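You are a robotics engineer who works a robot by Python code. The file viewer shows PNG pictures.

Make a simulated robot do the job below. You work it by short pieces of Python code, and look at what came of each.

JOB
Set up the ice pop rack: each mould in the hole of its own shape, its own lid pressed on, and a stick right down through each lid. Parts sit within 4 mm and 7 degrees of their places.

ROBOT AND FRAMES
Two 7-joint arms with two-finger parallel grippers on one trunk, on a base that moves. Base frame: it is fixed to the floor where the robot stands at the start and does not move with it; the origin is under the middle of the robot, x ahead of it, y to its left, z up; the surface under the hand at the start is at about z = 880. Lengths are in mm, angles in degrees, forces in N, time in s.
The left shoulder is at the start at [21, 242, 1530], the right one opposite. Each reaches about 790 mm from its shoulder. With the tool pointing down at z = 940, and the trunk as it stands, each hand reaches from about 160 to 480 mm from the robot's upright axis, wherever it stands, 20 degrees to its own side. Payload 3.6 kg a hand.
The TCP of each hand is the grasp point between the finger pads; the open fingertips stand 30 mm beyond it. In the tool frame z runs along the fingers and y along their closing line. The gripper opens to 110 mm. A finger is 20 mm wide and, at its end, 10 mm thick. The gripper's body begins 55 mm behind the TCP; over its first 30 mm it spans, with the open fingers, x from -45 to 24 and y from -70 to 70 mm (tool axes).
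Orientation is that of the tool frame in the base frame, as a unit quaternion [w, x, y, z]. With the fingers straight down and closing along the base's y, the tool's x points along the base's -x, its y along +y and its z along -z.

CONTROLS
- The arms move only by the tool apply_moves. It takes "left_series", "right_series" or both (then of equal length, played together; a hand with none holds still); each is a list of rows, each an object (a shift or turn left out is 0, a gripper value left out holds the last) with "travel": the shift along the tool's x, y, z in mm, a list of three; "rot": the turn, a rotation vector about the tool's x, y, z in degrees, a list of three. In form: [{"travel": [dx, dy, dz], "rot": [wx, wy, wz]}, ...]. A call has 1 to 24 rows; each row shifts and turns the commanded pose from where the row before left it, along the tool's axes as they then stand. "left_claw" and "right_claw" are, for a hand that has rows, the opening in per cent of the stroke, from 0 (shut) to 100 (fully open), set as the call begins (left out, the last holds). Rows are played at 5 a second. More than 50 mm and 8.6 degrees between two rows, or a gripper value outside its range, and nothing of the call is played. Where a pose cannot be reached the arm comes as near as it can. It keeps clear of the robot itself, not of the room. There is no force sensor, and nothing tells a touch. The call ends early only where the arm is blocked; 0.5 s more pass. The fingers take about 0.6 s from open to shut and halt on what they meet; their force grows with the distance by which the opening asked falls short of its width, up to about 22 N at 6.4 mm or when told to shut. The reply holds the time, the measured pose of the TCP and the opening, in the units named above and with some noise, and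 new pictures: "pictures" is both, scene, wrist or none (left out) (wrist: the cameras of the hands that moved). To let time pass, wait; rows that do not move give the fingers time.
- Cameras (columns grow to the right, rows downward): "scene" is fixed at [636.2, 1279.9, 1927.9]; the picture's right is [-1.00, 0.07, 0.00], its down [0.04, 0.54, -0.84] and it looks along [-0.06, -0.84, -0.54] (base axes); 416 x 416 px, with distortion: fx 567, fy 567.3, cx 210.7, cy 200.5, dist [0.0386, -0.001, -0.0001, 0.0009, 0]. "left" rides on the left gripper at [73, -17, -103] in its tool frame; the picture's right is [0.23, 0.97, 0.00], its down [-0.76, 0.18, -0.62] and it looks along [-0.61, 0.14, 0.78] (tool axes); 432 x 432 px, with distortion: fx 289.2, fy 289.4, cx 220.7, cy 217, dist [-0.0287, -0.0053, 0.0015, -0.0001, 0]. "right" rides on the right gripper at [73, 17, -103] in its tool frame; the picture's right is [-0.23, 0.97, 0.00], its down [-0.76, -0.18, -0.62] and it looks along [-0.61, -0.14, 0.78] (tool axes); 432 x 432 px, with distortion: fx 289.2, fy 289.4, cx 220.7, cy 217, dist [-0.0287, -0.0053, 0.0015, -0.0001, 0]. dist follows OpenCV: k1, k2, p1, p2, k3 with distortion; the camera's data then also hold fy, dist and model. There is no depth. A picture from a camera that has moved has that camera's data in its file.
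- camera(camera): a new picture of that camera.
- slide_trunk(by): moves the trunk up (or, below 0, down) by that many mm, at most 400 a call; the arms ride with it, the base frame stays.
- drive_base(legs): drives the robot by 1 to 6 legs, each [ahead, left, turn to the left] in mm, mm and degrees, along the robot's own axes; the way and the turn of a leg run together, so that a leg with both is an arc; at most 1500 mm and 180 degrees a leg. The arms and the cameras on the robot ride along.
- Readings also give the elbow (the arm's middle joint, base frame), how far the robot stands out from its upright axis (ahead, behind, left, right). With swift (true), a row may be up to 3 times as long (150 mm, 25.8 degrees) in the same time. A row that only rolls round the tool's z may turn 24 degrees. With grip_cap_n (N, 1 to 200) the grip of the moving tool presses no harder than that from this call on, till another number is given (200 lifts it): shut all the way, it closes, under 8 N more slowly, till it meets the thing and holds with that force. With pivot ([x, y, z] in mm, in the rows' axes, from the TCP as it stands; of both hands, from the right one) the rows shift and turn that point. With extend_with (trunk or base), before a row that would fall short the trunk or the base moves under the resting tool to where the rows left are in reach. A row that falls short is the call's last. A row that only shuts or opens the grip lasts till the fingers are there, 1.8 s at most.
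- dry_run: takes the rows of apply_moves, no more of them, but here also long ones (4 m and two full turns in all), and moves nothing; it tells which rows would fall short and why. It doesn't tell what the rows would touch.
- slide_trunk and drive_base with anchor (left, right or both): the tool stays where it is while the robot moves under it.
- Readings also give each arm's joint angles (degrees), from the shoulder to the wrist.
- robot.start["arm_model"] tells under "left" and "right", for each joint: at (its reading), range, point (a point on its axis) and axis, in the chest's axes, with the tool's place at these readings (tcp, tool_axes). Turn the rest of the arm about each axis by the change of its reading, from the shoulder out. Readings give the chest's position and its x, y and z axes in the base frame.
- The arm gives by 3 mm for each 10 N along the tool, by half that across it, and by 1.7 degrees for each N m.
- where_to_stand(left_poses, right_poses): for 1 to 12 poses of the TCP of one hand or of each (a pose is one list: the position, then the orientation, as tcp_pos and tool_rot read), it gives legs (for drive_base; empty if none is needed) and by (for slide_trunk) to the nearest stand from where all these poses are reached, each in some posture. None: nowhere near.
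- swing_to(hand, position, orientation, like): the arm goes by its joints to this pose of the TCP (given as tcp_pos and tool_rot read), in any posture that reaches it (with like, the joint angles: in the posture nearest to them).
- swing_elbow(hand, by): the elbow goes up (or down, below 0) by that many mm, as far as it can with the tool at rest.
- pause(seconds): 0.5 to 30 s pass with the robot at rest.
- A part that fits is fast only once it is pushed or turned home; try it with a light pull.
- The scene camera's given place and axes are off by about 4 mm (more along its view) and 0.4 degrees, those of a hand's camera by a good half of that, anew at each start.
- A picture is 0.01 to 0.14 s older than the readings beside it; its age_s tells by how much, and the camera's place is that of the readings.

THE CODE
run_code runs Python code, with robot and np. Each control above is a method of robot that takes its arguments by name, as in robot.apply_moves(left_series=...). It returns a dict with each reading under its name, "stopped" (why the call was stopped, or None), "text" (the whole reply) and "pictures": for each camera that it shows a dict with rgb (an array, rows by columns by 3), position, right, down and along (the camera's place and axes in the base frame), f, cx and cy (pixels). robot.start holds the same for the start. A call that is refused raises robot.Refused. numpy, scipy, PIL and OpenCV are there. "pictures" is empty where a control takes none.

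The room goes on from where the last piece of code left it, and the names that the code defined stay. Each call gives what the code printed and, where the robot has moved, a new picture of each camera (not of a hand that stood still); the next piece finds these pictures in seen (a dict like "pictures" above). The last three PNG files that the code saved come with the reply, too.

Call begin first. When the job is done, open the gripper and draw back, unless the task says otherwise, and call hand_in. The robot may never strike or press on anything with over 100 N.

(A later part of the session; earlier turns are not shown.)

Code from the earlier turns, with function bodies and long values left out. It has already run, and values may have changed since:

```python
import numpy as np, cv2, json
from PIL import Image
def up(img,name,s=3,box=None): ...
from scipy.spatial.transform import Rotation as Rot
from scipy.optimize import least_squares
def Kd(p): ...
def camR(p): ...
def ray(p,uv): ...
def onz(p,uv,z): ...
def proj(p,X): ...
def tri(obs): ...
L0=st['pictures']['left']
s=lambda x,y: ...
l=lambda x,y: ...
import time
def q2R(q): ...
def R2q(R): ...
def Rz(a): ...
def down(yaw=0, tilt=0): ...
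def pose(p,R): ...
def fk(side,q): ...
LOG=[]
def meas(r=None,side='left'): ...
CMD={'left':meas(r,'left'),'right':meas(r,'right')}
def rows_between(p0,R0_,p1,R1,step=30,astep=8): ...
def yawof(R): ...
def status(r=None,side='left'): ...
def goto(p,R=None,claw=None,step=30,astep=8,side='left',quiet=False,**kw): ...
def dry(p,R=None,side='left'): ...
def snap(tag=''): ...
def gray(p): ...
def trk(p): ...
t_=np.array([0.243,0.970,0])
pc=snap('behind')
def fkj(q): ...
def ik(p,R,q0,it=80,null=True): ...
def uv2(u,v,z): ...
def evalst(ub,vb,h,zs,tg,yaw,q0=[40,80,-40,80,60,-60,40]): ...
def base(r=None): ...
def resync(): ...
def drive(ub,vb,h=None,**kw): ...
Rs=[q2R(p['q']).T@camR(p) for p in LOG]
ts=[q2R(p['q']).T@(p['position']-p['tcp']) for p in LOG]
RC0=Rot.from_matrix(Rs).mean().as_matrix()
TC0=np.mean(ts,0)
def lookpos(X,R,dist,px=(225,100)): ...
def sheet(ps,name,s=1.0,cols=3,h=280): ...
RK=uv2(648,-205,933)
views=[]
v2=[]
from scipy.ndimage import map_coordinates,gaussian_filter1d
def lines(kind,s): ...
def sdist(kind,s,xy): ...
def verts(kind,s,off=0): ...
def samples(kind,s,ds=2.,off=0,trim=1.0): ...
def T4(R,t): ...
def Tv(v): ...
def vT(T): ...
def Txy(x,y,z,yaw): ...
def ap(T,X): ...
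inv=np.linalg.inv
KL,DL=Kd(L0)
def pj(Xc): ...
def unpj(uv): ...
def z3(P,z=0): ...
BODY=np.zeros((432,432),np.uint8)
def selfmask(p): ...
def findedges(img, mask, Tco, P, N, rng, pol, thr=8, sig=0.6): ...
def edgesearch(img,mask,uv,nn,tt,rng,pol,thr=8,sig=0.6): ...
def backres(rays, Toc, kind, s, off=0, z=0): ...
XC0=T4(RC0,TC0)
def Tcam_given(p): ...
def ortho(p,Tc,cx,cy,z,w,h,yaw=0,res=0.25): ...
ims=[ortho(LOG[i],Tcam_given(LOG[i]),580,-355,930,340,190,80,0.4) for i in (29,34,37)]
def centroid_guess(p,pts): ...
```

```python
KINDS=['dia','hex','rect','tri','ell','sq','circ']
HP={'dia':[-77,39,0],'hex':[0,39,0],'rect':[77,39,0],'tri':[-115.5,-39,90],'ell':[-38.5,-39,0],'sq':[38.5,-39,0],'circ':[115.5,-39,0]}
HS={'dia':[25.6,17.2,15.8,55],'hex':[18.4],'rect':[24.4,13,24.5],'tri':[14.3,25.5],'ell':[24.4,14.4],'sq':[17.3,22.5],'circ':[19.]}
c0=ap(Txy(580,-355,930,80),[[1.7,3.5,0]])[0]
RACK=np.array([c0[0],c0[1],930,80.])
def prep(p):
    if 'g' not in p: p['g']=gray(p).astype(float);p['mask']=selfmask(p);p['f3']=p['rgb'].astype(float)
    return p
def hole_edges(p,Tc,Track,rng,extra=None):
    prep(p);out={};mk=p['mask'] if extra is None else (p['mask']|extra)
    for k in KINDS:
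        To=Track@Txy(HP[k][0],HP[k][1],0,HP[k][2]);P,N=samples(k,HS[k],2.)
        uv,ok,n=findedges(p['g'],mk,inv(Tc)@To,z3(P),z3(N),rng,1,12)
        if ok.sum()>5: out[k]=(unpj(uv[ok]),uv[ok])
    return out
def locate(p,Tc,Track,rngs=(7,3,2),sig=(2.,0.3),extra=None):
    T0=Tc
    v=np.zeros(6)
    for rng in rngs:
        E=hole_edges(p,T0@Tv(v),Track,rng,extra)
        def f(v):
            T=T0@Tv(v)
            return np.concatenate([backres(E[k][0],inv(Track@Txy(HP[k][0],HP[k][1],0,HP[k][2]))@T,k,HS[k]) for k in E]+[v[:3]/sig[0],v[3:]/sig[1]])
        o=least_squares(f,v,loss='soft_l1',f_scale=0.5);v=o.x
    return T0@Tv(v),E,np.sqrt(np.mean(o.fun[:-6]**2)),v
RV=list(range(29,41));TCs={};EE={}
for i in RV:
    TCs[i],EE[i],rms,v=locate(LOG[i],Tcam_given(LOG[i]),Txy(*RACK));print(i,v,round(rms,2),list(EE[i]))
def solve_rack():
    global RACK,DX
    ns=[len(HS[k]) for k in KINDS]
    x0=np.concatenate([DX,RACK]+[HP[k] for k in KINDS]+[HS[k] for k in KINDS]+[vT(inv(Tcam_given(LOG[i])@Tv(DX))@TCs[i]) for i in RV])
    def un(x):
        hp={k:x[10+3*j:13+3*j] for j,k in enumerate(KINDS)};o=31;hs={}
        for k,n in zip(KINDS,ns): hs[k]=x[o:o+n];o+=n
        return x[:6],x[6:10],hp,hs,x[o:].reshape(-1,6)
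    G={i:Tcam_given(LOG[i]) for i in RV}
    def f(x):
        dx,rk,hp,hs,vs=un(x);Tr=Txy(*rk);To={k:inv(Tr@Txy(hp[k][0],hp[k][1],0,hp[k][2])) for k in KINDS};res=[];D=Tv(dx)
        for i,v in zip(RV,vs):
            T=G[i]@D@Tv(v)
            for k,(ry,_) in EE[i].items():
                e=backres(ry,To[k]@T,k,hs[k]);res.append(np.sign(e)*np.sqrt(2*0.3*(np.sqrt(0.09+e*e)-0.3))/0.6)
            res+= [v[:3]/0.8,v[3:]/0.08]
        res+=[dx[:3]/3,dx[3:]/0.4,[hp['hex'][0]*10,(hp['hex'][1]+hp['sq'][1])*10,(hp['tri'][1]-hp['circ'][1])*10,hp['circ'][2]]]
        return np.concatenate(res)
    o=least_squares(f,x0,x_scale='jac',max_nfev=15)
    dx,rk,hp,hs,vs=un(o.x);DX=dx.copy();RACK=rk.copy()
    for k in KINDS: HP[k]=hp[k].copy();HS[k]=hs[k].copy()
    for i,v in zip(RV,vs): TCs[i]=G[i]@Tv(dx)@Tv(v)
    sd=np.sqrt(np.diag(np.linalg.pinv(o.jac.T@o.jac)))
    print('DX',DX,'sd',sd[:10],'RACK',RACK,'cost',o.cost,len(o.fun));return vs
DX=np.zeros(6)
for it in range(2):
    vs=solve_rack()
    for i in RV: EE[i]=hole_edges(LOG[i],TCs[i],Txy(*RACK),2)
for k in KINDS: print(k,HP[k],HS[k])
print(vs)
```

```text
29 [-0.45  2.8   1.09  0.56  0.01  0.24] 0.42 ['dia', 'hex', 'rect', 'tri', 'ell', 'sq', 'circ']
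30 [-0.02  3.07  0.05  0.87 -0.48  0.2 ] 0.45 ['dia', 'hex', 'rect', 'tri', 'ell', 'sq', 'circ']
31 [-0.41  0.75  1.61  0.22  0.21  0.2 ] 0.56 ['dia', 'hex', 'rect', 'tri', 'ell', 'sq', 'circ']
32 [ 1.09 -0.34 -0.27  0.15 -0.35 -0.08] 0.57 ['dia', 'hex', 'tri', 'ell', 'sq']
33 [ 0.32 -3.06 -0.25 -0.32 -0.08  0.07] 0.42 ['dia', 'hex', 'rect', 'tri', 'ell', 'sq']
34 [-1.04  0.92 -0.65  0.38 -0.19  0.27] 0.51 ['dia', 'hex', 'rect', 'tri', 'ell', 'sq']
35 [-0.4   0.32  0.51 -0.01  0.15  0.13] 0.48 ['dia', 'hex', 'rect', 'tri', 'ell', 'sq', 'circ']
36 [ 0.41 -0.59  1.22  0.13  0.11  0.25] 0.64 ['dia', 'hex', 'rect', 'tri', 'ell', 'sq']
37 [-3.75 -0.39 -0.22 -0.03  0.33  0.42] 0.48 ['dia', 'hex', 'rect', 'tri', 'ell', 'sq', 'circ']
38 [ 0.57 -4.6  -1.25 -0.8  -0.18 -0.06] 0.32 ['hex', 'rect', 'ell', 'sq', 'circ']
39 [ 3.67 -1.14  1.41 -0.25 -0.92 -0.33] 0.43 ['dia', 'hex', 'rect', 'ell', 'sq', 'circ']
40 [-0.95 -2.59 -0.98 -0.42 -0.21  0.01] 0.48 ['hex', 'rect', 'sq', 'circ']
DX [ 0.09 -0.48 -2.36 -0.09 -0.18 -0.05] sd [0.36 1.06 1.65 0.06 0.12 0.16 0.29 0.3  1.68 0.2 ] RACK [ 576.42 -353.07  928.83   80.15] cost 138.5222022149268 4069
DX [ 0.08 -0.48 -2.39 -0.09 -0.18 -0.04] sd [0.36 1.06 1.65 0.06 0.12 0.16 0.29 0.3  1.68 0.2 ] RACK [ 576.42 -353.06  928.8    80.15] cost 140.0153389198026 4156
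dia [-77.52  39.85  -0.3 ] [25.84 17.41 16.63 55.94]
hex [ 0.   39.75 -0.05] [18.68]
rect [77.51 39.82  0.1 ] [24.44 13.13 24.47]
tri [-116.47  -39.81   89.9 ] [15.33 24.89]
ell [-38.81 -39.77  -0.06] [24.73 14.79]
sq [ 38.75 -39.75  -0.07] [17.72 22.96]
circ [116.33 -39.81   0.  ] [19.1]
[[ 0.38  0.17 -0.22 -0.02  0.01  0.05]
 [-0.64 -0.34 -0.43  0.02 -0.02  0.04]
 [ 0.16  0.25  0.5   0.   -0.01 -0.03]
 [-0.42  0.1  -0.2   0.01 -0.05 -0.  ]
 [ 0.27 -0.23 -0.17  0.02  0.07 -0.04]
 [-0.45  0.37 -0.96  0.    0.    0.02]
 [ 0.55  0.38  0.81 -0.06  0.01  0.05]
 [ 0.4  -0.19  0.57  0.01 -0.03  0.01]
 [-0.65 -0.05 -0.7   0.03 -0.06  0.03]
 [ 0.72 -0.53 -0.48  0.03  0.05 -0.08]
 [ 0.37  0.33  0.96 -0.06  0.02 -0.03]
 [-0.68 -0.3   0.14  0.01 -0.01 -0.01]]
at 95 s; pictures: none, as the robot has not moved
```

```python
A=np.array([vT(inv(T4(q2R(LOG[i]['q']),LOG[i]['tcp']))@TCs[i]@inv(Tv(DX))@inv(XC0)) for i in RV]);print(A,A.mean(0),A.std(0))
B=np.array([TCs[i][:3,3]-(T4(q2R(LOG[i]['q']),LOG[i]['tcp'])@XC0@Tv(DX))[:3,3] for i in RV]);print('world',B.mean(0),B.std(0))
C=np.array([TCs[i][:3,3]-(Tcam_given(LOG[i])@Tv(DX))[:3,3] for i in RV]);print('world',C.mean(0),C.std(0))
goto(uv2(600,-130,1130),down(-14))
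drive(-15,190)
tv=[]
for X,yaw,tilt,dist in [(uv2(700,210,920),-27,-10,290),(uv2(690,60,950),-27,-10,260),(uv2(560,200,920),-27,-15,290)]:
    R=down(yaw,tilt);P=lookpos(X,R,dist,(225,115));print(P,dry(P,R))
    goto(P,R);tv.append(snap('tray'))
for p,n in zip(tv,'abc'): up(p['rgb'],n+'.png',2.5,(0,0,432,260))
```

```text
[[ 0.94 -0.16 -0.41  0.09  0.09  0.14]
 [ 0.12  0.03 -2.08  0.25  0.12  0.03]
 [ 0.6   0.12 -0.18  0.23  0.07  0.02]
 [ 0.89 -0.69 -0.22 -0.06  0.03  0.08]
 [-0.06 -1.06 -0.48  0.05  0.   -0.02]
 [ 0.92  0.74 -0.16 -0.01  0.01  0.03]
 [-0.19  0.59 -0.23  0.08  0.06 -0.05]
 [ 0.04  1.02 -0.55  0.15 -0.03  0.13]
 [-0.22 -1.11 -0.2   0.08  0.23  0.03]
 [ 0.11  0.28  0.39  0.15  0.04 -0.04]
 [-1.71 -0.21  0.18 -0.08  0.06  0.08]
 [ 0.37  0.03 -0.63  0.04  0.1  -0.08]] [ 0.15 -0.03 -0.38  0.08  0.06  0.03] [0.69 0.64 0.58 0.1  0.06 0.07]
world [-0.02  0.41  0.48] [0.69 0.64 0.62]
world [ 0. -0.  0.] [0.5  0.48 0.46]
t97.8 pos [ 549.3 -273.6 1130.8] yaw -14.1 err [-1.11 -1.7   0.8 ] [ 0.2  -0.26 -0.14] grip 110.1 q [55.6, 133.2, -84.5, 114.7, 124.2, -70.7, 76.4] elb [437.8, -42.8, 1458.5] 
base [-16.5 189.8 -92.1] tcp [636.6, 53.9, 1130.2] 
[ 736.35   20.4  1091.94] every row is in reach
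t102.0 pos [ 738.    21.3 1091.3] yaw -27.2 err [ 1.65  0.9  -0.64] [-0.19  0.43 -0.15] grip 110.1 q [57.0, 110.7, -86.6, 73.7, 142.4, -89.0, 48.2] elb [579.7, 195.4, 1390.4] 
[ 695.34 -122.31 1092.39] every row is in reach
t104.0 pos [ 699.4 -123.  1093. ] yaw -26.9 err [ 4.06 -0.69  0.61] [-0.    0.14  0.08] grip 110.1 q [55.2, 91.1, -66.0, 64.9, 135.4, -104.0, 70.1] elb [586.4, 104.4, 1339.0] 
[ 611.43   37.94 1090.27] every row is in reach
t106.4 pos [ 613.    37.9 1089.4] yaw -27.0 err [ 1.57 -0.04 -0.87] [-0.   -0.22 -0.08] grip 110.1 q [56.5, 122.1, -87.7, 106.3, 136.0, -80.9, 64.2] elb [557.0, 241.5, 1423.9]
at 107 s; pictures: scene, right, left, a.png, b.png, c.png
```

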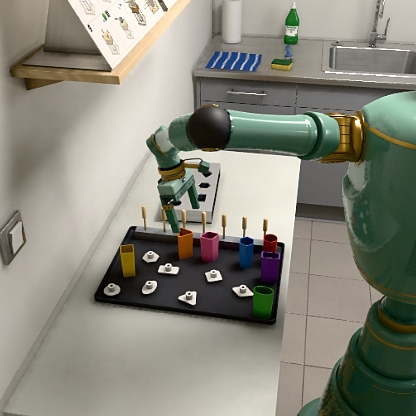

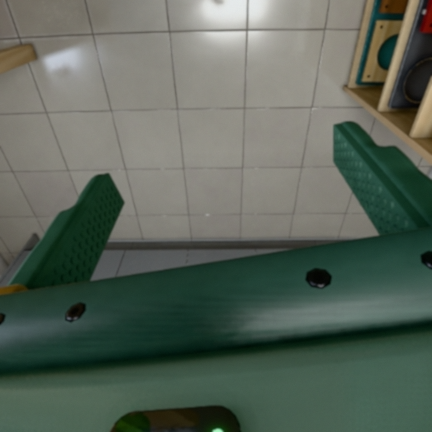

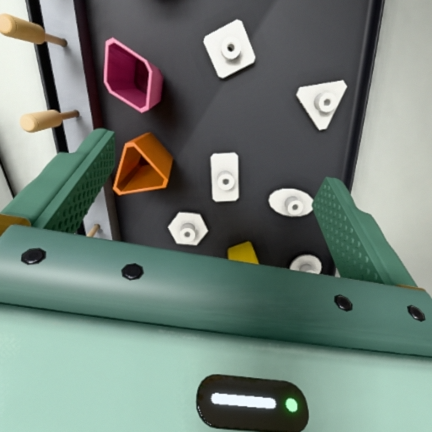

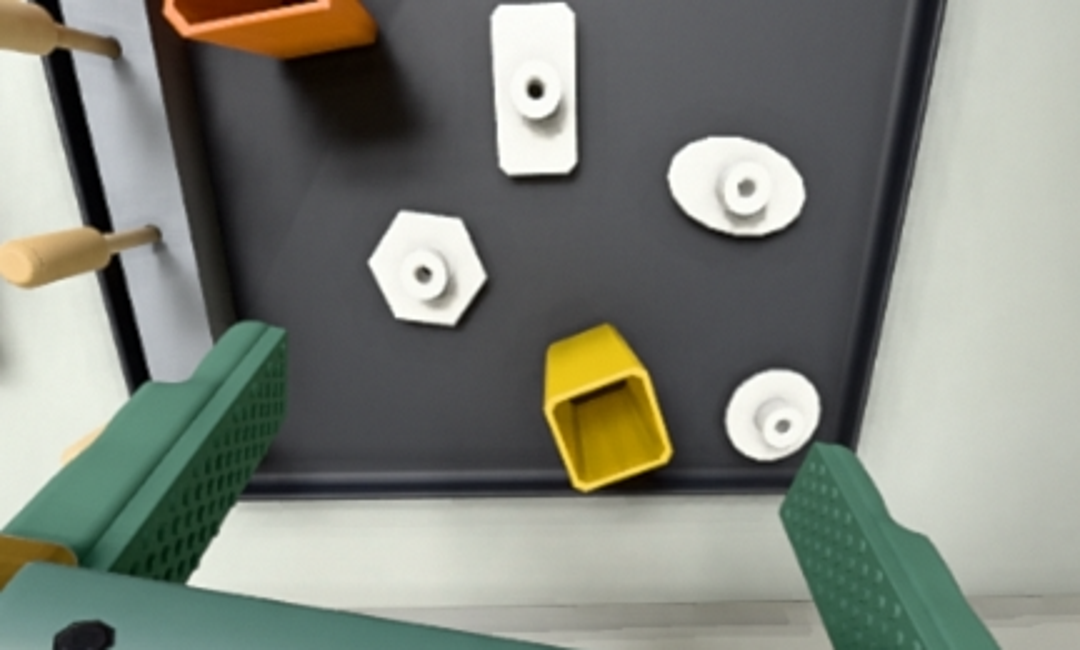

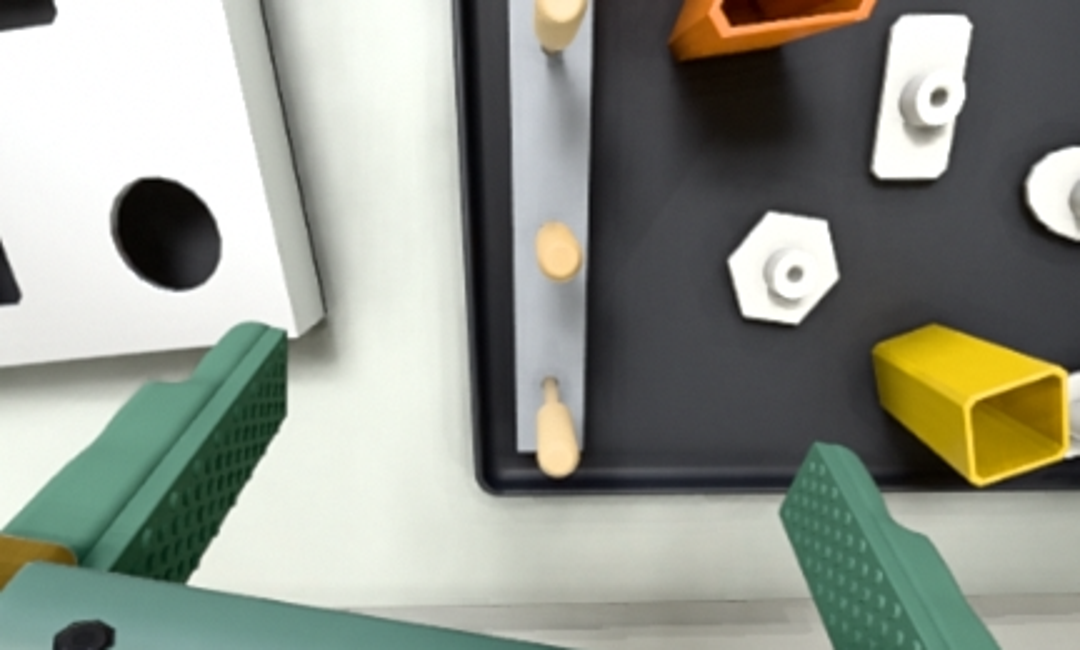

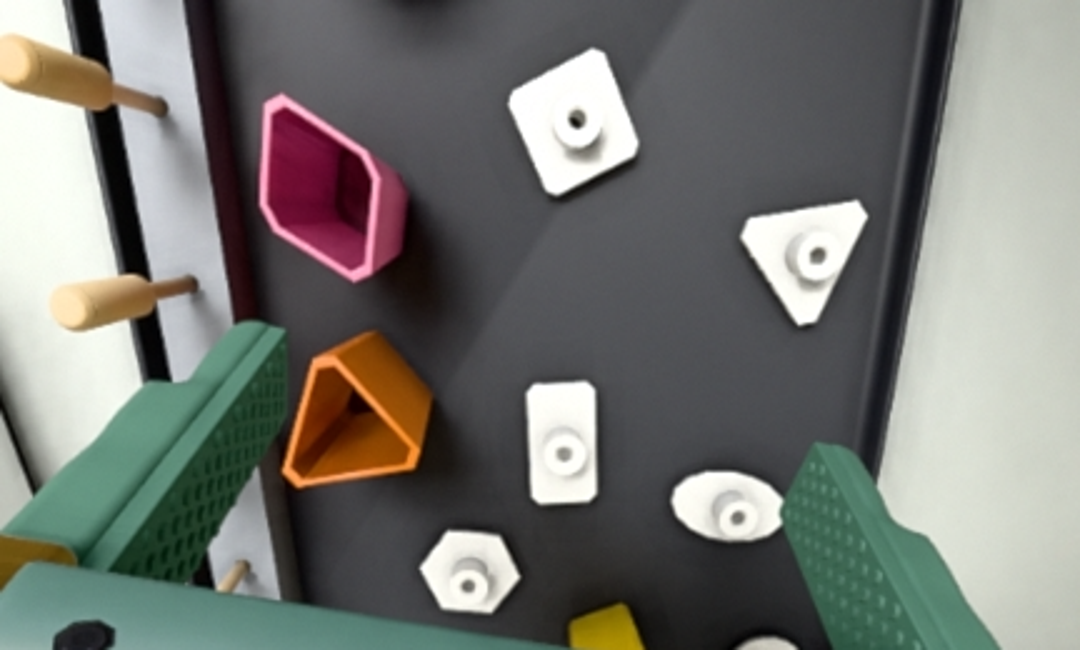

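```python
def view(X,yaw,tilt,dist,tag='tray',px=(225,115),zmin=1065):
    R=down(yaw,tilt);P=lookpos(X,R,dist,px)
    assert P[2]>=zmin,P
    d=dry(P,R)
    if 'every row' not in d: print(P,d);return None
    goto(P,R);return snap(tag)
tv.append(view(uv2(690,220,920),-110,-5,290))
tv.append(view(uv2(590,150,940),-110,-5,270))
tv.append(view(uv2(620,150,940),50,-5,290))
goto(uv2(620,200,1130),down(-20))
drive(-180,200)
tv.append(view(uv2(420,160,940),-27,-15,280))
tv.append(view(uv2(420,280,940),-27,-10,280))
tv.append(view(uv2(420,200,940),-110,-5,290))
tv.append(view(uv2(430,170,940),60,-5,290))
tv=[p for p in tv if p is not None]
sheet(tv[3:],'a.png')
```

```text
t109.6 pos [ 714.    53.4 1093. ] yaw -110.0 err [-1.57  1.43  0.7 ] [ 0.18 -0.06  0.02] grip 110.1 q [77.7, 122.2, -96.1, 94.6, 118.8, -88.6, -19.7] elb [561.9, 266.3, 1375.3] 
t111.5 pos [ 603.     3.9 1093.2] yaw -109.7 err [1.37 0.5  0.27] [ 0.14 -0.23  0.27] grip 110.1 q [72.1, 120.8, -90.6, 117.6, 114.6, -88.0, 5.5] elb [563.8, 255.1, 1386.0] 
t116.6 pos [ 643.9  -12.8 1112.6] yaw 50.4 err [1.43 0.69 0.3 ] [ 0.08 -0.02  0.36] grip 110.1 q [48.2, 123.0, -78.8, 106.4, 129.3, -65.2, 138.6] elb [553.8, 227.9, 1444.7] 
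t119.4 pos [ 649.7   42.7 1128.3] yaw -20.1 err [-0.3  -0.64 -1.7 ] [-0.11  0.02 -0.15] grip 110.1 q [64.8, 129.9, -86.4, 110.8, 123.5, -79.5, 73.8] elb [539.3, 287.8, 1423.9] 
base [-176.1  203.   -92.5] tcp [494.3, 90.3, 1128.7] 
t123.4 pos [ 465.9   31.8 1100.2] yaw -27.0 err [-0.96 -1.87 -0.13] [ 0.08 -0.36 -0.09] grip 110.1 q [59.0, 114.0, -82.2, 99.0, 138.3, -90.1, 72.0] elb [418.1, 258.8, 1403.3] 
t125.3 pos [ 482.7  157.8 1101.9] yaw -27.0 err [-0.77  1.34 -0.19] [-0.01  0.15 -0.03] grip 110.1 q [66.1, 133.4, -96.3, 107.6, 130.7, -81.6, 56.5] elb [373.1, 352.8, 1427.9] 
t128.3 pos [ 449.9   98.  1111.7] yaw -110.2 err [ 1.09 -0.18 -0.6 ] [ 0.12  0.05 -0.23] grip 110.1 q [79.4, 130.3, -93.4, 121.4, 116.3, -94.2, 1.9] elb [383.6, 355.9, 1378.8] 
t133.8 pos [ 466.6   51.2 1111.6] yaw 60.1 err [ 2.19 -1.81 -0.7 ] [ 0.28 -0.07  0.06] grip 110.1 q [47.3, 127.1, -80.4, 113.5, 125.7, -60.3, 150.0] elb [389.4, 291.1, 1459.9]
at 134 s; pictures: scene, right, left, a.png
```

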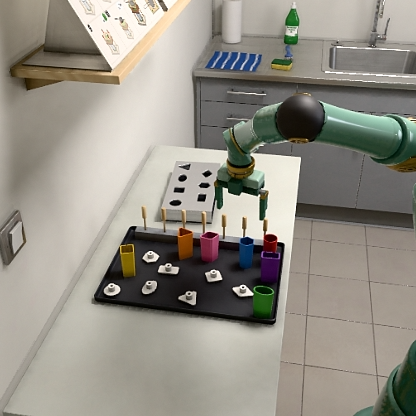

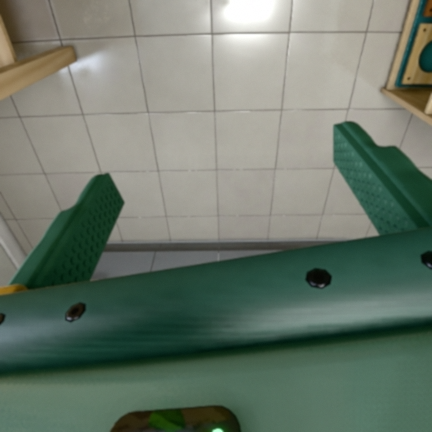

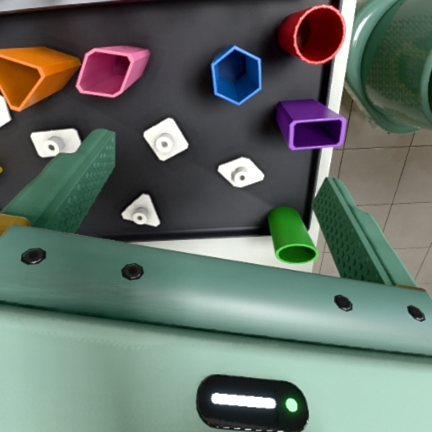

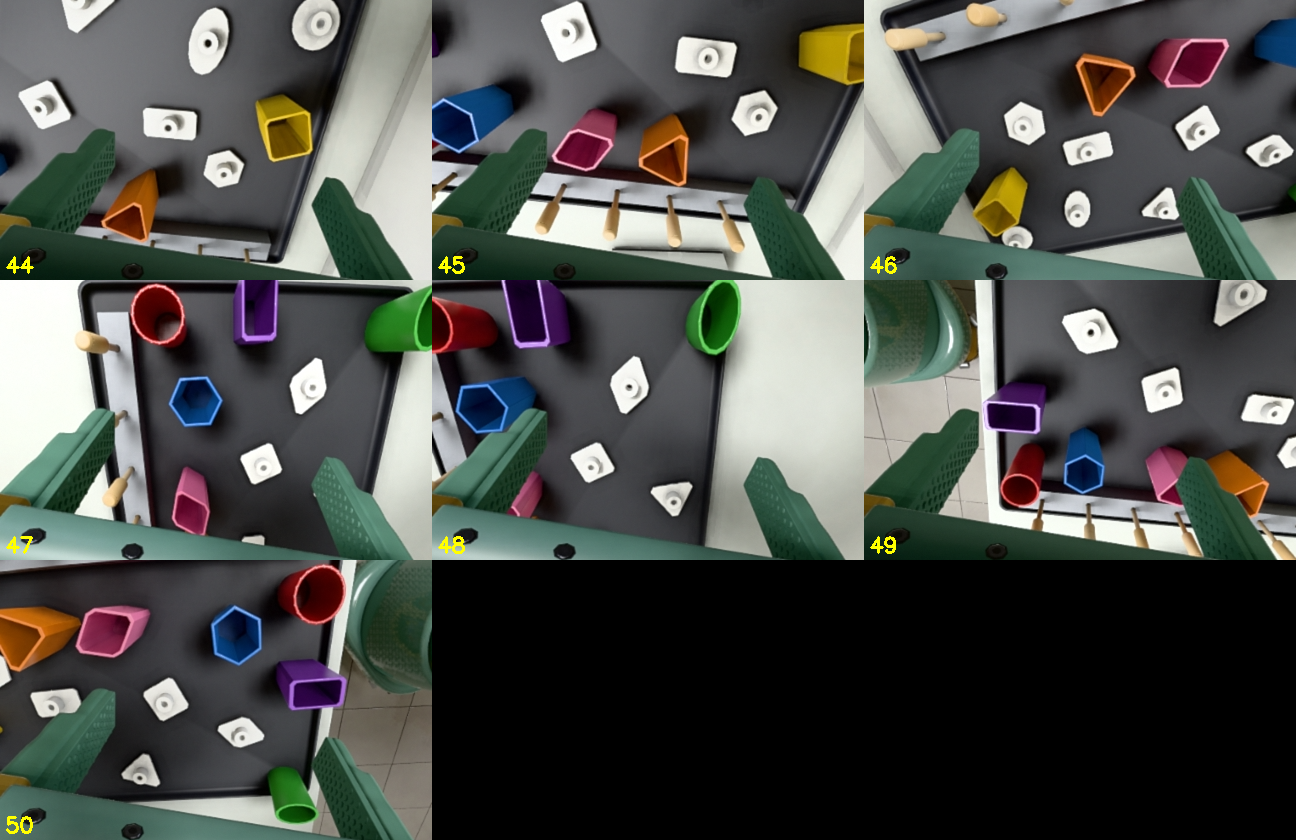

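```python
def Ttool(p):
    Tg=Tcam_given(p)@inv(XC0)
    T=Tg.copy();T[:3,3]=0.6*Tg[:3,3]+0.4*p['tcp'];return T
def Tcam(p): return Ttool(p)@XC0@Tv(DX)
def tri2(obs):
    A=np.zeros((3,3));b=np.zeros(3)
    for i,uv in obs:
        T=Tcam(LOG[i]);r=T[:3,:3]@unpj([uv])[0];r/=np.linalg.norm(r);M=np.eye(3)-np.outer(r,r);A+=M;b+=M@T[:3,3]
    X=np.linalg.solve(A,b)
    return X,np.array([pj(ap(inv(Tcam(LOG[i])),[X]))[0]-uv for i,uv in obs]).ravel().round(1)
print([p['id'] for p in tv])
G={'circ':[(47,(158,34)),(49,(156,207)),(50,(319,34))],
'hex':[(47,(196,121)),(48,(50,126)),(49,(220,193)),(50,(236,75))],
'rect':[(49,(149,136)),(50,(316,134))],
'ell':[(48,(283,36)),(50,(296,249))],
'dia':[(43,l(320,187)),(45,(150,151)),(47,(192,233)),(50,(103,74))],
'tri':[(43,l(345,430)),(45,(237,158)),(46,(239,78))],
'sq':[(41,l(608,428)),(42,l(1020,425)),(44,(288,138))]}
M0={}
for k,o in G.items(): X,e=tri2(o);M0[k]=X;print(k,X,e)
G={'sq':[(43,l(577,120)),(45,(136,31)),(47,(263,187)),(49,(302,110))],
'dia':[(47,(310,107)),(48,(199,107)),(49,(228,50)),(50,(241,175))],
'tri':[(43,l(817,256)),(48,(241,219)),(50,(139,217))],
'rect':[(41,l(535,89)),(42,l(939,95)),(43,l(564,454)),(44,(171,123))],
'hex':[(41,l(423,273)),(42,l(794,273)),(43,l(468,585)),(44,(225,174))],
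'ell':[(41,l(746,186)),(43,l(738,517)),(44,(207,43))],
'circ':[(41,l(782,425)),(44,(320,22))]}
K0={}
for k,o in G.items(): X,e=tri2(o);K0[k]=X;print('lid',k,X,e)
print('stick top',tri2([(41,l(20,265)),(42,l(560,252)),(46,(117,12))]))
print('stick base',tri2([(41,l(153,235)),(43,l(243,570))]))
print('stick base',tri2([(41,l(113,46)),(42,l(551,50)),(43,l(192,285))]))
```

```text
[41, 42, 43, 44, 45, 46, 47, 48, 49, 50]
circ [372.75  14.4  960.51] [-0.4  0.8 -0.4 -0.2  0.2  0.3]
hex [441.59  24.07 963.31] [-1.4  0.5  1.3  2.1 -0.8 -0.3  1.6  0.4]
rect [386.65  91.13 966.27] [-0.1  0.  -0.1  0. ]
ell [423.69 228.39 958.05] [ 0.2  0.9  0.5 -0.2]
dia [542.63  -9.05 966.57] [ 0.3  2.2 -0.9 -0.5 -0.9  1.5  2.9  0.4]
tri [615.63 -31.06 954.46] [ 0.7 -0.6 -1.5  1.  -1.8  1.1]
sq [770.83  37.97 969.66] [-0.4 -0.2  0.2  0.2  0.1 -0.3]
lid sq [538.85  78.33 898.9 ] [ 0.9  1.7 -0.5  1.1  0.6 -0.2 -0.8  0.5]
lid dia [465.74 145.6  893.56] [ 0.3  0.9 -0.6 -0.1 -0.6 -0.7  0.1 -0.2]
lid tri [608.9  160.88 901.2 ] [-0.5  0.7  0.3  1.4  1.8 -0.4]
lid rect [663.11  42.56 899.86] [ 1.2  0.4 -1.6  1.6  1.3 -0.3 -1.4  1.5]
lid hex [713.19 -18.37 903.53] [-0.4  0.  -0.5  0.4  0.3  0.6 -0.9 -0.5]
lid ell [712.62 111.47 905.22] [-0.4 -0.7 -0.   0.4  0.2 -0.5]
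lid circ [812.96 115.7  905.69] [ 0.1 -0.6  0.7  0.3]
stick top (array([ 670.33, -110.76,  991.97]), array([-0.1, -3.2, -1. ,  0.1, -2.8,  1.5]))
stick base (array([ 672.97, -111.01,  911.85]), array([-0.4,  0.1,  0.3, -0.1]))
stick base (array([ 589.75, -101.76,  867.09]), array([  4.5, -20.3, -13.9, -22.3,  11. ,  32.1]))
at 134 s; pictures: none, as the robot has not moved
```

```python
def crop(p,X,half=40,s=4):
    uv=pj(ap(inv(Tcam(p)),[X]))[0]
    M=np.array([[s,0,-(uv[0]-half)*s],[0,s,-(uv[1]-half)*s]],float)
    return cv2.warpAffine(p['rgb'],M,(2*half*s,2*half*s),flags=cv2.INTER_CUBIC)
r1=[crop(LOG[i],K0[k]-[0,0,8]) for i,k in [(41,'rect'),(42,'rect'),(44,'rect'),(41,'circ')]]
r2=[crop(LOG[i],K0[k]-[0,0,8]) for i,k in [(47,'dia'),(48,'dia'),(49,'dia'),(50,'dia')]]
r3=[crop(LOG[i],K0[k]-[0,0,8]) for i,k in [(43,'sq'),(47,'sq'),(50,'tri'),(44,'hex')]]
Image.fromarray(np.vstack([np.hstack(r) for r in (r1,r2,r3)])).save('a.png')
r1=[crop(LOG[i],M0[k]-[0,0,18],53,3) for i,k in [(47,'circ'),(47,'hex'),(50,'hex'),(50,'rect')]]
r2=[crop(LOG[i],M0[k]-[0,0,18],53,3) for i,k in [(48,'ell'),(43,'dia'),(46,'tri'),(41,'sq')]]
Image.fromarray(np.vstack([np.hstack(r) for r in (r1,r2)])).save('b.png')
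```

```text
at 134 s; pictures: a.png, b.png
```

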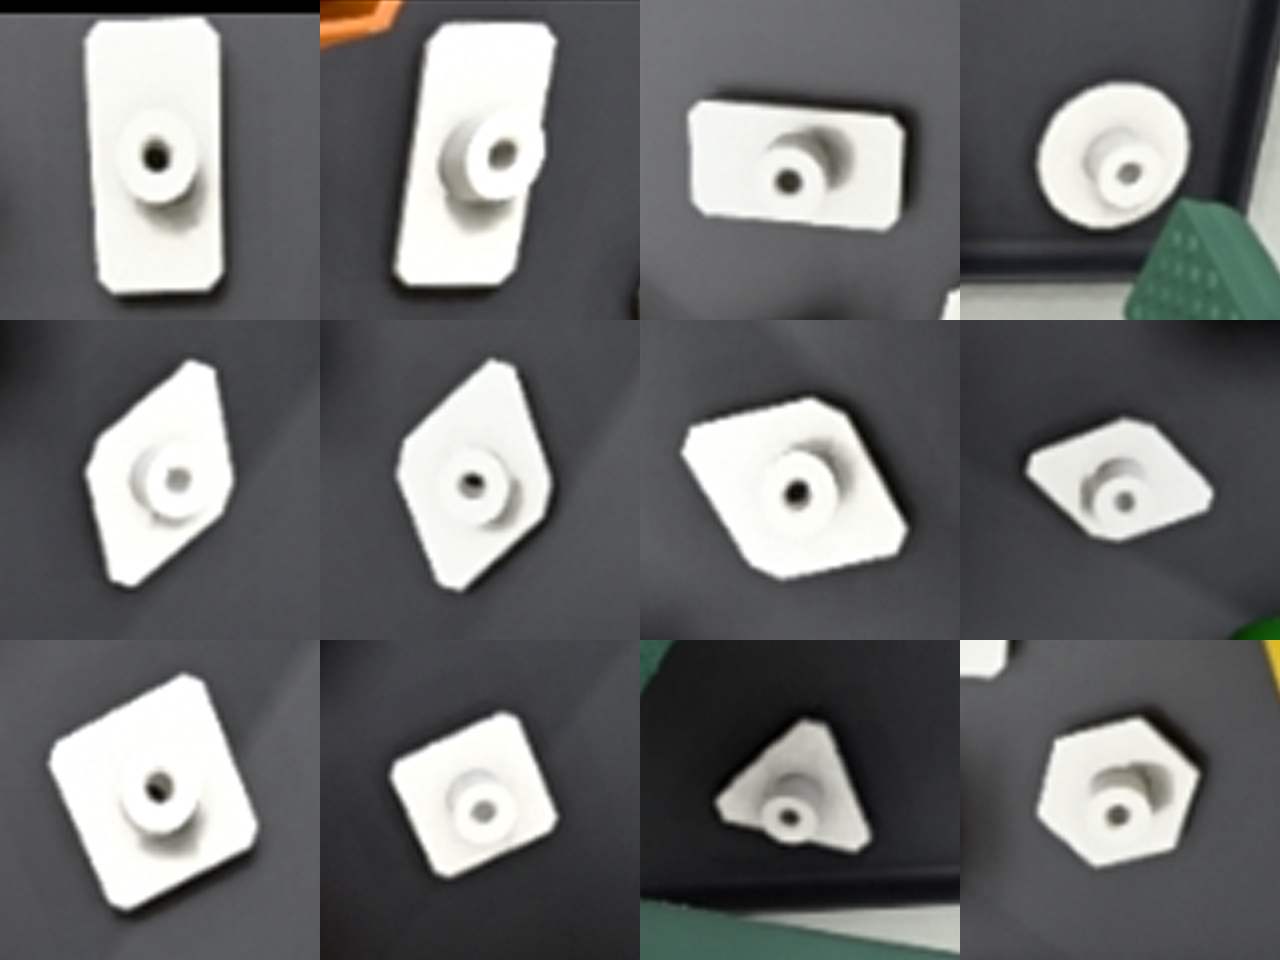

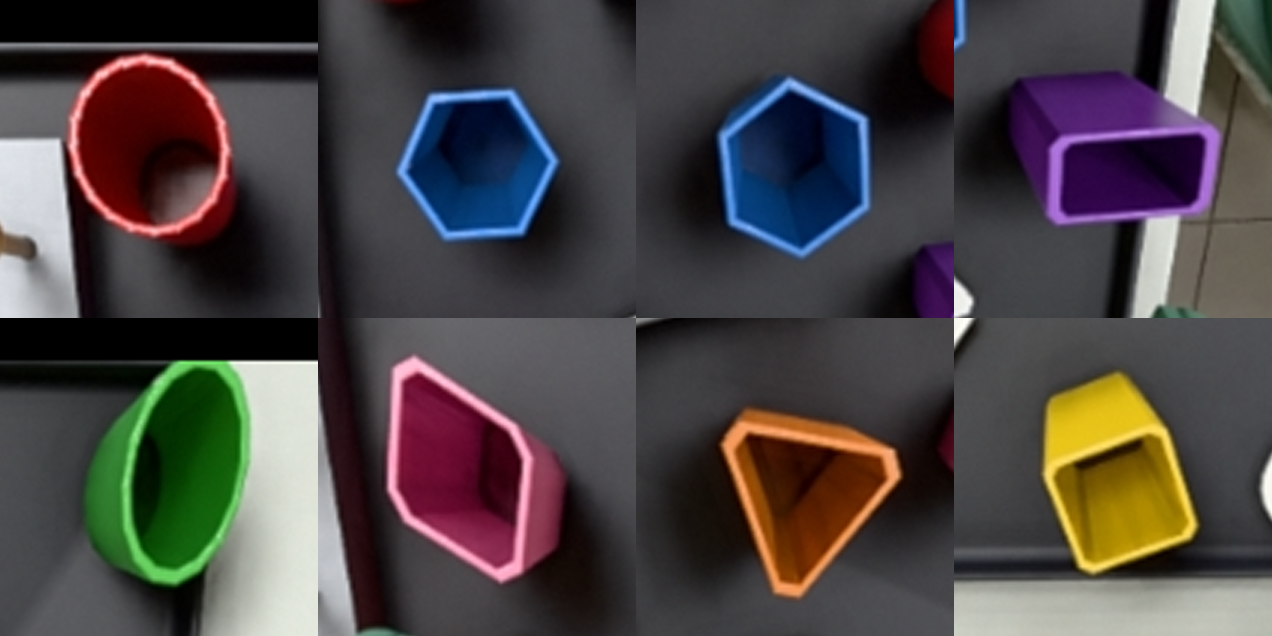

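```python
SYM={'dia':180,'hex':60,'rect':180,'tri':120,'ell':180,'sq':90,'circ':360}
def gradmag(p):
    if 'gm' not in p:
        prep(p);f=cv2.GaussianBlur(p['f3'],(0,0),1.2)
        p['gm']=np.sqrt(sum(cv2.Sobel(f[...,c],cv2.CV_64F,1,0)**2+cv2.Sobel(f[...,c],cv2.CV_64F,0,1)**2 for c in range(3)))*(p['mask']==0)
    return p['gm']
TV=list(range(41,51))
def inityaw(k,X,off,ids):
    P,N=samples(k,HS[k],2,off);best=(-1,)
    for yaw in np.arange(0,SYM[k] if k!='circ' else 1,3.):
      for dz in (-4,0,4):
        s=0
        for i in ids:
            uv=pj(ap(inv(Tcam(LOG[i]))@Txy(X[0],X[1],X[2]+dz,yaw),z3(P)));s+=map_coordinates(gradmag(LOG[i]),[uv[:,1],uv[:,0]],order=1).mean()
        if s>best[0]: best=(s,yaw,dz)
    return np.array([X[0],X[1],X[2]+best[2],best[1]])
MO={k:inityaw(k,M0[k],-2.5,TV) for k in KINDS}
LI={k:inityaw(k,K0[k]-[0,0,13],-0.5,TV) for k in KINDS}
print(MO,LI)
SP=dict(mo=-1.5,mi=-3.8,mh=82.,lo=-0.5,lt=3.,kh=13.,kr=8.,hr=3.)
def facing(Tco,P,N):
    c=inv(Tco)[:3,3];d=c[:2]-P;return (d*N).sum(1)/np.linalg.norm(d,axis=1).clip(1e-6)*np.linalg.norm(d,axis=1)/abs(c[2])
def mould_feats(p,Tco,k,rng,mask=None,bottom=True):
    prep(p);mask=p['mask'] if mask is None else mask;out=[]
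    rim=p['f3'].sum(2)/2
    P,N=samples(k,HS[k],2,SP['mi']);uv,ok,n=findedges(rim,mask,Tco,z3(P),z3(N),rng,1,6,0.4)
    if ok.sum()>4: out.append(('mi',unpj(uv[ok]),uv[ok]))
    P,N=samples(k,HS[k],2,SP['mo']);uv,ok,n=findedges(rim,mask,Tco,z3(P),z3(N),rng,-1,6,0.4)
    if ok.sum()>4: out.append(('mo',unpj(uv[ok]),uv[ok]))
    if bottom:
        fc=facing(Tco,P,N)>0.08;sat=p['f3'].max(2)-p['f3'].min(2)
        uv,ok,n=findedges(sat,mask,Tco,z3(P,-SP['mh']),z3(N),rng+1,-1,8);ok&=fc
        if ok.sum()>4: out.append(('mb',unpj(uv[ok]),uv[ok]))
    return out
def lid_feats(p,Tco,k,rng,mask=None):
    prep(p);mask=p['mask'] if mask is None else mask;out=[]
    P,N=samples(k,HS[k],2,SP['lo']);fc=facing(Tco,P,N)>0;w=p['f3'].min(2)
    uv,ok,n=findedges(w,mask,Tco,np.c_[P,-SP['lt']*fc],z3(N),rng,-1,15)
    for nm,sel in (('lt',ok&~fc),('lb',ok&fc)):
        if sel.sum()>2: out.append((nm,unpj(uv[sel]),uv[sel]))
    P,N=samples('circ',[SP['hr']],1);uv,ok,n=findedges(w,mask,Tco,z3(P,SP['kh']),z3(N),min(rng,2),1,5,0.4)
    if ok.sum()>10: out.append(('kh',unpj(uv[ok]),uv[ok]))
    return out
def featres(nm,ry,Toc,k,S):
    if nm=='mi': return backres(ry,Toc,k,HS[k],S['mi'])
    if nm=='mo': return backres(ry,Toc,k,HS[k],S['mo'])
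    if nm=='mb': return backres(ry,Toc,k,HS[k],S.get('mb',S['mo']),-S['mh'])
    if nm=='lt': return backres(ry,Toc,k,HS[k],S['lo'])
    if nm=='lb': return backres(ry,Toc,k,HS[k],S['lo'],-S['lt'])
    if nm=='kh': return backres(ry,Toc,'circ',[S['hr']],0,S['kh'])
    if nm=='kr': return backres(ry,Toc,'circ',[S['kr']],0,S['kh'])
def rob(e,c=0.5): return np.sign(e)*np.sqrt(c*c*np.log1p((e/c)**2))/0.6
for i in TV: TCs[i]=Tcam(LOG[i])
def fit_tray(rng,free,c=0.5):
    F={i:[(('m',k),f) for k in KINDS for f in mould_feats(LOG[i],inv(TCs[i])@Txy(*MO[k]),k,rng)]+[(('l',k),f) for k in KINDS for f in lid_feats(LOG[i],inv(TCs[i])@Txy(*LI[k]),k,rng)] for i in TV}
    G={i:Tcam(LOG[i]) for i in TV};nf=len(free)
    x0=np.concatenate([MO[k] for k in KINDS]+[LI[k] for k in KINDS]+[[SP[n] for n in free]]+[vT(inv(G[i])@TCs[i]) for i in TV])
    def fi(x,j):
        i=TV[j];S=dict(SP);S.update(zip(free,x[56:56+nf]));v=x[56+nf+6*j:62+nf+6*j];T=G[i]@Tv(v);res=[v[:3]/0.7,v[3:]/0.07];ca={}
        for (c_,k),(nm,ry,_) in F[i]:
            o=4*(KINDS.index(k)+7*(c_=='l'))
            if o not in ca: ca[o]=inv(Txy(*x[o:o+4]))@T
            res.append(rob(featres(nm,ry,ca[o],k,S),c))
        return np.concatenate(res)
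    def f(x): return np.concatenate([fi(x,j) for j in range(len(TV))]+[(x[:56+nf]-x0[:56+nf])*0.05])
    from scipy.sparse import lil_matrix
    L=[len(fi(x0,j)) for j in range(len(TV))];Sp=lil_matrix((sum(L)+56+nf,len(x0)));o=0
    for j,n in enumerate(L): Sp[o:o+n,:56+nf]=1;Sp[o:o+n,56+nf+6*j:62+nf+6*j]=1;o+=n
    Sp[o:,:56+nf]=1
    x=x0.copy()
    for it in range(4):
        r0=f(x);J=np.zeros((len(r0),len(x)));cs=np.r_[0,np.cumsum(L)]
        for a in range(56+nf):
            xx=x.copy();xx[a]+=1e-3;J[:,a]=(f(xx)-r0)/1e-3
        for j in range(len(TV)):
            for a in range(56+nf+6*j,62+nf+6*j):
                xx=x.copy();xx[a]+=1e-3;J[cs[j]:cs[j+1],a]=(fi(xx,j)-r0[cs[j]:cs[j+1]])/1e-3
        d=np.linalg.lstsq(J,-r0,rcond=None)[0]
        for al in (1,0.5,0.25,0.1,0):
            if (f(x+al*d)**2).sum()<=(r0**2).sum(): break
        x=x+al*d
    for j,k in enumerate(KINDS): MO[k]=x[4*j:4*j+4].copy();LI[k]=x[28+4*j:32+4*j].copy()
    SP.update(zip(free,x[56:56+nf]));vs=x[56+nf:].reshape(-1,6)
    for i,v in zip(TV,vs): TCs[i]=G[i]@Tv(v)
    print('rms',np.sqrt((f(x)**2).mean()));return vs,F
t0=time.time()
vs,F=fit_tray(4,['mh','lo','kh'],1.5);vs,F=fit_tray(3,['mo','mi','mh','lo','lt','kh','hr'],0.8)
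for k in KINDS: print(k,MO[k],LI[k])
print(SP,vs,time.time()-t0)
```

```text
{'dia': array([542.63,  -9.05, 966.57,   9.  ]), 'hex': array([441.59,  24.07, 967.31,  48.  ]), 'rect': array([386.65,  91.13, 966.27, 168.  ]), 'tri': array([615.63, -31.06, 958.46, 114.  ]), 'ell': array([423.69, 228.39, 962.05, 174.  ]), 'sq': array([770.83,  37.97, 969.66,   6.  ]), 'circ': array([372.75,  14.4 , 964.51,   0.  ])} {'dia': array([465.74, 145.6 , 880.56, 168.  ]), 'hex': array([713.19, -18.37, 886.53,   9.  ]), 'rect': array([663.11,  42.56, 882.86, 156.  ]), 'tri': array([608.9 , 160.88, 888.2 ,  36.  ]), 'ell': array([712.62, 111.47, 888.22,  87.  ]), 'sq': array([538.85,  78.33, 889.9 ,  78.  ]), 'circ': array([812.96, 115.7 , 888.69,   0.  ])}
rms 1.3442141936689131
rms 0.6742457503692497
dia [543.    -8.97 970.02   8.28] [465.51 143.51 895.1  150.51]
hex [443.14  24.94 969.81  49.04] [711.11 -17.44 895.62  25.04]
rect [386.    91.04 969.09 167.59] [661.03  41.29 895.81 167.64]
tri [614.43 -28.31 970.28 113.87] [607.79 159.2  895.52  54.91]
ell [425.69 227.83 968.45 157.45] [711.51 110.42 895.77  61.89]
sq [769.7   38.1  970.31   6.2 ] [538.09  76.86 895.42 100.98]
circ [375.56  15.11 969.42   0.  ] [810.12 114.22 896.45   0.  ]
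{'mo': np.float64(0.5750837565865068), 'mi': np.float64(-1.6504393300630702), 'mh': np.float64(74.94434284821402), 'lo': np.float64(2.2932328847658545), 'lt': np.float64(1.8497589402352246), 'kh': np.float64(13.044082780826244), 'kr': 8.0, 'hr': np.float64(3.049863118037659)} [[-0.85 -1.56 -0.2   0.09  0.03  0.02]
 [ 1.32 -1.61  0.28 -0.02  0.12 -0.04]
 [-0.12  0.94 -0.48  0.02  0.07 -0.02]
 [-0.75  0.97  0.73  0.07 -0.1   0.  ]
 [-1.    1.35  0.66  0.03 -0.01  0.06]
 [ 1.28  1.24  0.6   0.11  0.09 -0.01]
 [ 0.48  1.66 -0.02 -0.05  0.05 -0.02]
 [-0.14  1.54  1.42  0.03 -0.11 -0.04]
 [ 0.97  0.65 -0.17  0.06  0.05  0.12]
 [-0.05  1.24  0.46  0.01  0.04 -0.05]] 14.451663255691528
at 134 s; pictures: none, as the robot has not moved
```

```python
SP['mb']=SP['mo']
def mould_feats(p,Tco,k,rng,mask=None,bottom=True):
    prep(p);mask=p['mask'] if mask is None else mask;out=[]
    rim=p['f3'].sum(2)/2
    P,N=samples(k,HS[k],2,SP['mi']);uv,ok,n=findedges(rim,mask,Tco,z3(P),z3(N),rng,1,6,0.4)
    if ok.sum()>4: out.append(('mi',unpj(uv[ok]),uv[ok]))
    P,N=samples(k,HS[k],2,SP['mo']);uv,ok,n=findedges(rim,mask,Tco,z3(P),z3(N),rng,-1,6,0.4)
    if ok.sum()>4: out.append(('mo',unpj(uv[ok]),uv[ok]))
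    if bottom:
        P,N=samples(k,HS[k],2,SP['mb']);fc=facing(Tco,P,N)>0.08;sat=p['f3'].max(2)-p['f3'].min(2)
        uv,ok,n=findedges(sat,mask,Tco,z3(P,-SP['mh']),z3(N),rng+2,-1,5);ok&=fc
        if ok.sum()>4: out.append(('mb',unpj(uv[ok]),uv[ok]))
    return out
for rng in (3,2,2): vs,F=fit_tray(rng,['mo','mi','mb','mh','lo','lt','kh','hr'],0.6)
for k in KINDS: print(k,MO[k],LI[k])
print({a:round(float(b),2) for a,b in SP.items()},vs)
def overlay(p,Tc,X,curves,half=53,s=3,pts=()):
    uv=pj(ap(inv(Tc),[X]))[0];o=uv-half
    M=np.array([[s,0,-o[0]*s],[0,s,-o[1]*s]],float)
    im=cv2.warpAffine(p['rgb'],M,(2*half*s,2*half*s),flags=cv2.INTER_CUBIC)
    for C,col in curves:
        q=(pj(ap(inv(Tc),C))-o)*s;cv2.polylines(im,[np.round(q*16).astype(np.int32)],True,col,1,cv2.LINE_AA,4)
    for q in pts:
        for a in (q-o)*s: cv2.circle(im,(int(a[0]*16),int(a[1]*16)),12,(0,255,0),-1,cv2.LINE_AA,4)
    return im
def mcurves(k,T): return [(ap(T,z3(verts(k,HS[k],SP['mo']))),(255,255,255)),(ap(T,z3(verts(k,HS[k],SP['mi']))),(255,255,255)),(ap(T,z3(verts(k,HS[k],SP['mb']),-SP['mh'])),(0,255,255))]
def lcurves(k,T): return [(ap(T,z3(verts(k,HS[k],SP['lo']))),(255,0,0)),(ap(T,z3(verts('circ',[SP['kr']]),SP['kh'])),(0,0,255)),(ap(T,z3(verts('circ',[SP['hr']]),SP['kh'])),(255,0,255))]
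ov=[overlay(LOG[i],TCs[i],MO[k][:3]-[0,0,25],mcurves(k,Txy(*MO[k]))) for i,k in [(49,'circ'),(47,'hex'),(49,'hex'),(50,'rect'),(48,'ell'),(43,'dia'),(46,'tri'),(41,'sq')]]
ov+=[overlay(LOG[i],TCs[i],LI[k][:3],lcurves(k,Txy(*LI[k])),32,5)[:318,:318] for i,k in [(42,'rect'),(49,'dia'),(50,'tri'),(44,'hex')]]
Image.fromarray(np.vstack([np.hstack(ov[i:i+4]) for i in (0,4,8)])).save('a.png')
```

```text
rms 0.46493668632858365
rms 0.44617268816111705
rms 0.44605122737016556
dia [542.94  -9.08 969.56   8.32] [465.32 143.54 894.54 150.5 ]
hex [442.91  24.9  969.49  49.01] [711.1  -17.53 895.05  38.29]
rect [385.92  90.99 968.56 167.51] [660.98  41.24 895.5  167.55]
tri [614.42 -28.46 969.81 113.78] [607.68 159.23 895.    54.86]
ell [425.16 227.67 969.03 157.18] [711.52 110.52 895.18  61.88]
sq [769.9   38.13 969.9    6.27] [537.96  76.83 894.88 100.97]
circ [375.31  15.02 969.17   0.  ] [810.37 114.33 895.61   0.  ]
{'mo': 0.68, 'mi': -1.61, 'mh': 83.15, 'lo': 2.32, 'lt': 1.63, 'kh': 13.13, 'kr': 8.0, 'hr': 3.05, 'mb': -1.85} [[-0.63 -1.15 -0.36  0.16 -0.02  0.02]
 [ 1.27 -1.09  0.1   0.11  0.05 -0.01]
 [ 0.03  0.93 -0.38  0.05  0.03 -0.05]
 [-0.69  0.72  0.7   0.04 -0.09 -0.01]
 [-0.9   1.03  0.74 -0.03 -0.04  0.06]
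 [ 1.21  0.84  0.77  0.08  0.11 -0.03]
 [ 0.45  1.54 -0.13 -0.02  0.03 -0.02]
 [-0.43  1.26  1.54  0.03 -0.07 -0.02]
 [ 0.79  0.51 -0.02  0.05  0.05  0.11]
 [ 0.17  1.16  0.39  0.02  0.03 -0.06]]
at 134 s; pictures: a.png
```

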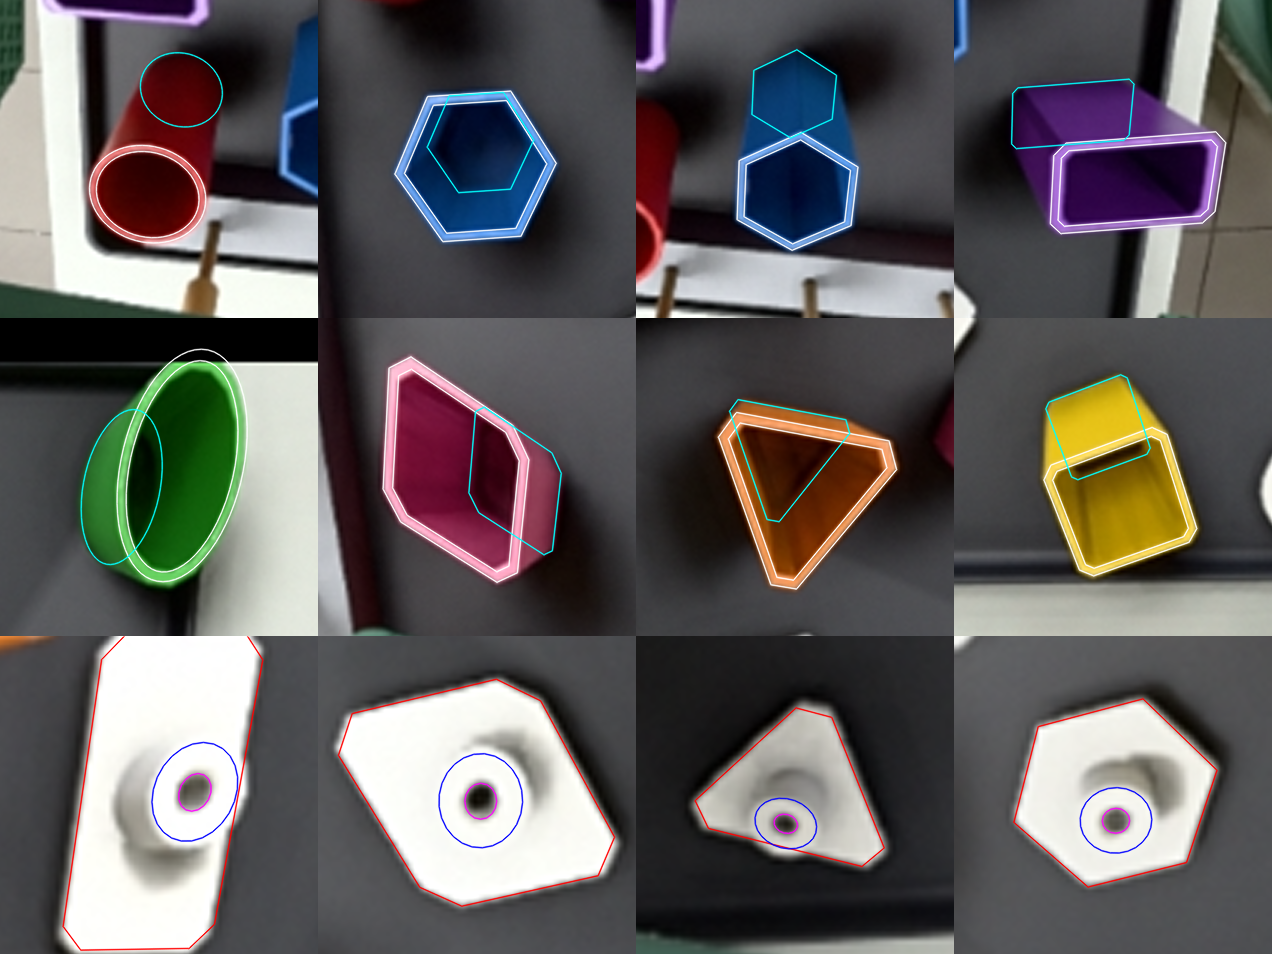

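```python
def XC(): return XC0@Tv(DX)
def fingerbox(w,t=10,z0=30,z1=5):
    C=[]
    for sg in(-1,1):
        y0=sg*w/2;y1=sg*(w/2+t)
        C.append((np.array([[10,y0,z0],[-10,y0,z0],[-10,y0,-40],[10,y0,-40]]),(255,0,0)))
        C.append((np.array([[10,y0,z0],[10,y1,z0],[10,y1,z1],[10,y0,z1]]),(255,255,0)))
    return C
p=LOG[30]
ov=[overlay(p,XC(),[0,-58,10],fingerbox(110),53,4),overlay(p,XC(),[0,58,10],fingerbox(110),53,4),overlay(pc,XC(),[0,0,5],fingerbox(0),53,4)]
Image.fromarray(np.hstack(ov)).save('a.png')
def tri3(obs):
    A=np.zeros((3,3));b=np.zeros(3)
    for i,uv in obs:
        T=TCs[i];r=T[:3,:3]@unpj([uv])[0];r/=np.linalg.norm(r);M=np.eye(3)-np.outer(r,r);A+=M;b+=M@T[:3,3]
    X=np.linalg.solve(A,b)
    return X,np.array([pj(ap(inv(TCs[i]),[X]))[0]-uv for i,uv in obs]).ravel().round(1)
def onzT(T,uv,z):
    r=unpj(uv)@T[:3,:3].T;return T[:3,3]+r*((z-T[2,3])/r[:,2])[:,None]
print(tri3([(41,l(153,235)),(43,l(243,570))]))
print(onzT(TCs[41],[l(153,235),l(113,46)],910),onzT(TCs[43],[l(243,570),l(192,285),l(160,106)],910),onzT(TCs[42],[l(550,383),l(551,50)],910),onzT(TCs[47],[(116,69),(123,137)],910),onzT(TCs[49],[(179,222),(224,227),(269,230)],910))
up(LOG[45]['rgb'],'b.png',4,(90,160,340,270))
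```

```text
(array([ 671.02, -107.36,  919.45]), array([-0.4,  0.1,  0.4, -0.1]))
[[ 670.78 -111.49  910.  ]
 [ 611.4   -95.79  910.  ]] [[ 674.5  -112.7   910.  ]
 [ 555.9   -81.15  910.  ]
 [ 496.75  -66.14  910.  ]] [[ 729.13 -123.72  910.  ]
 [ 614.02  -94.03  910.  ]] [[382.78 -37.3  910.  ]
 [444.11 -54.44 910.  ]] [[382.15 -41.87 910.  ]
 [439.5  -57.74 910.  ]
 [498.73 -70.74 910.  ]]
at 134 s; pictures: a.png, b.png
```

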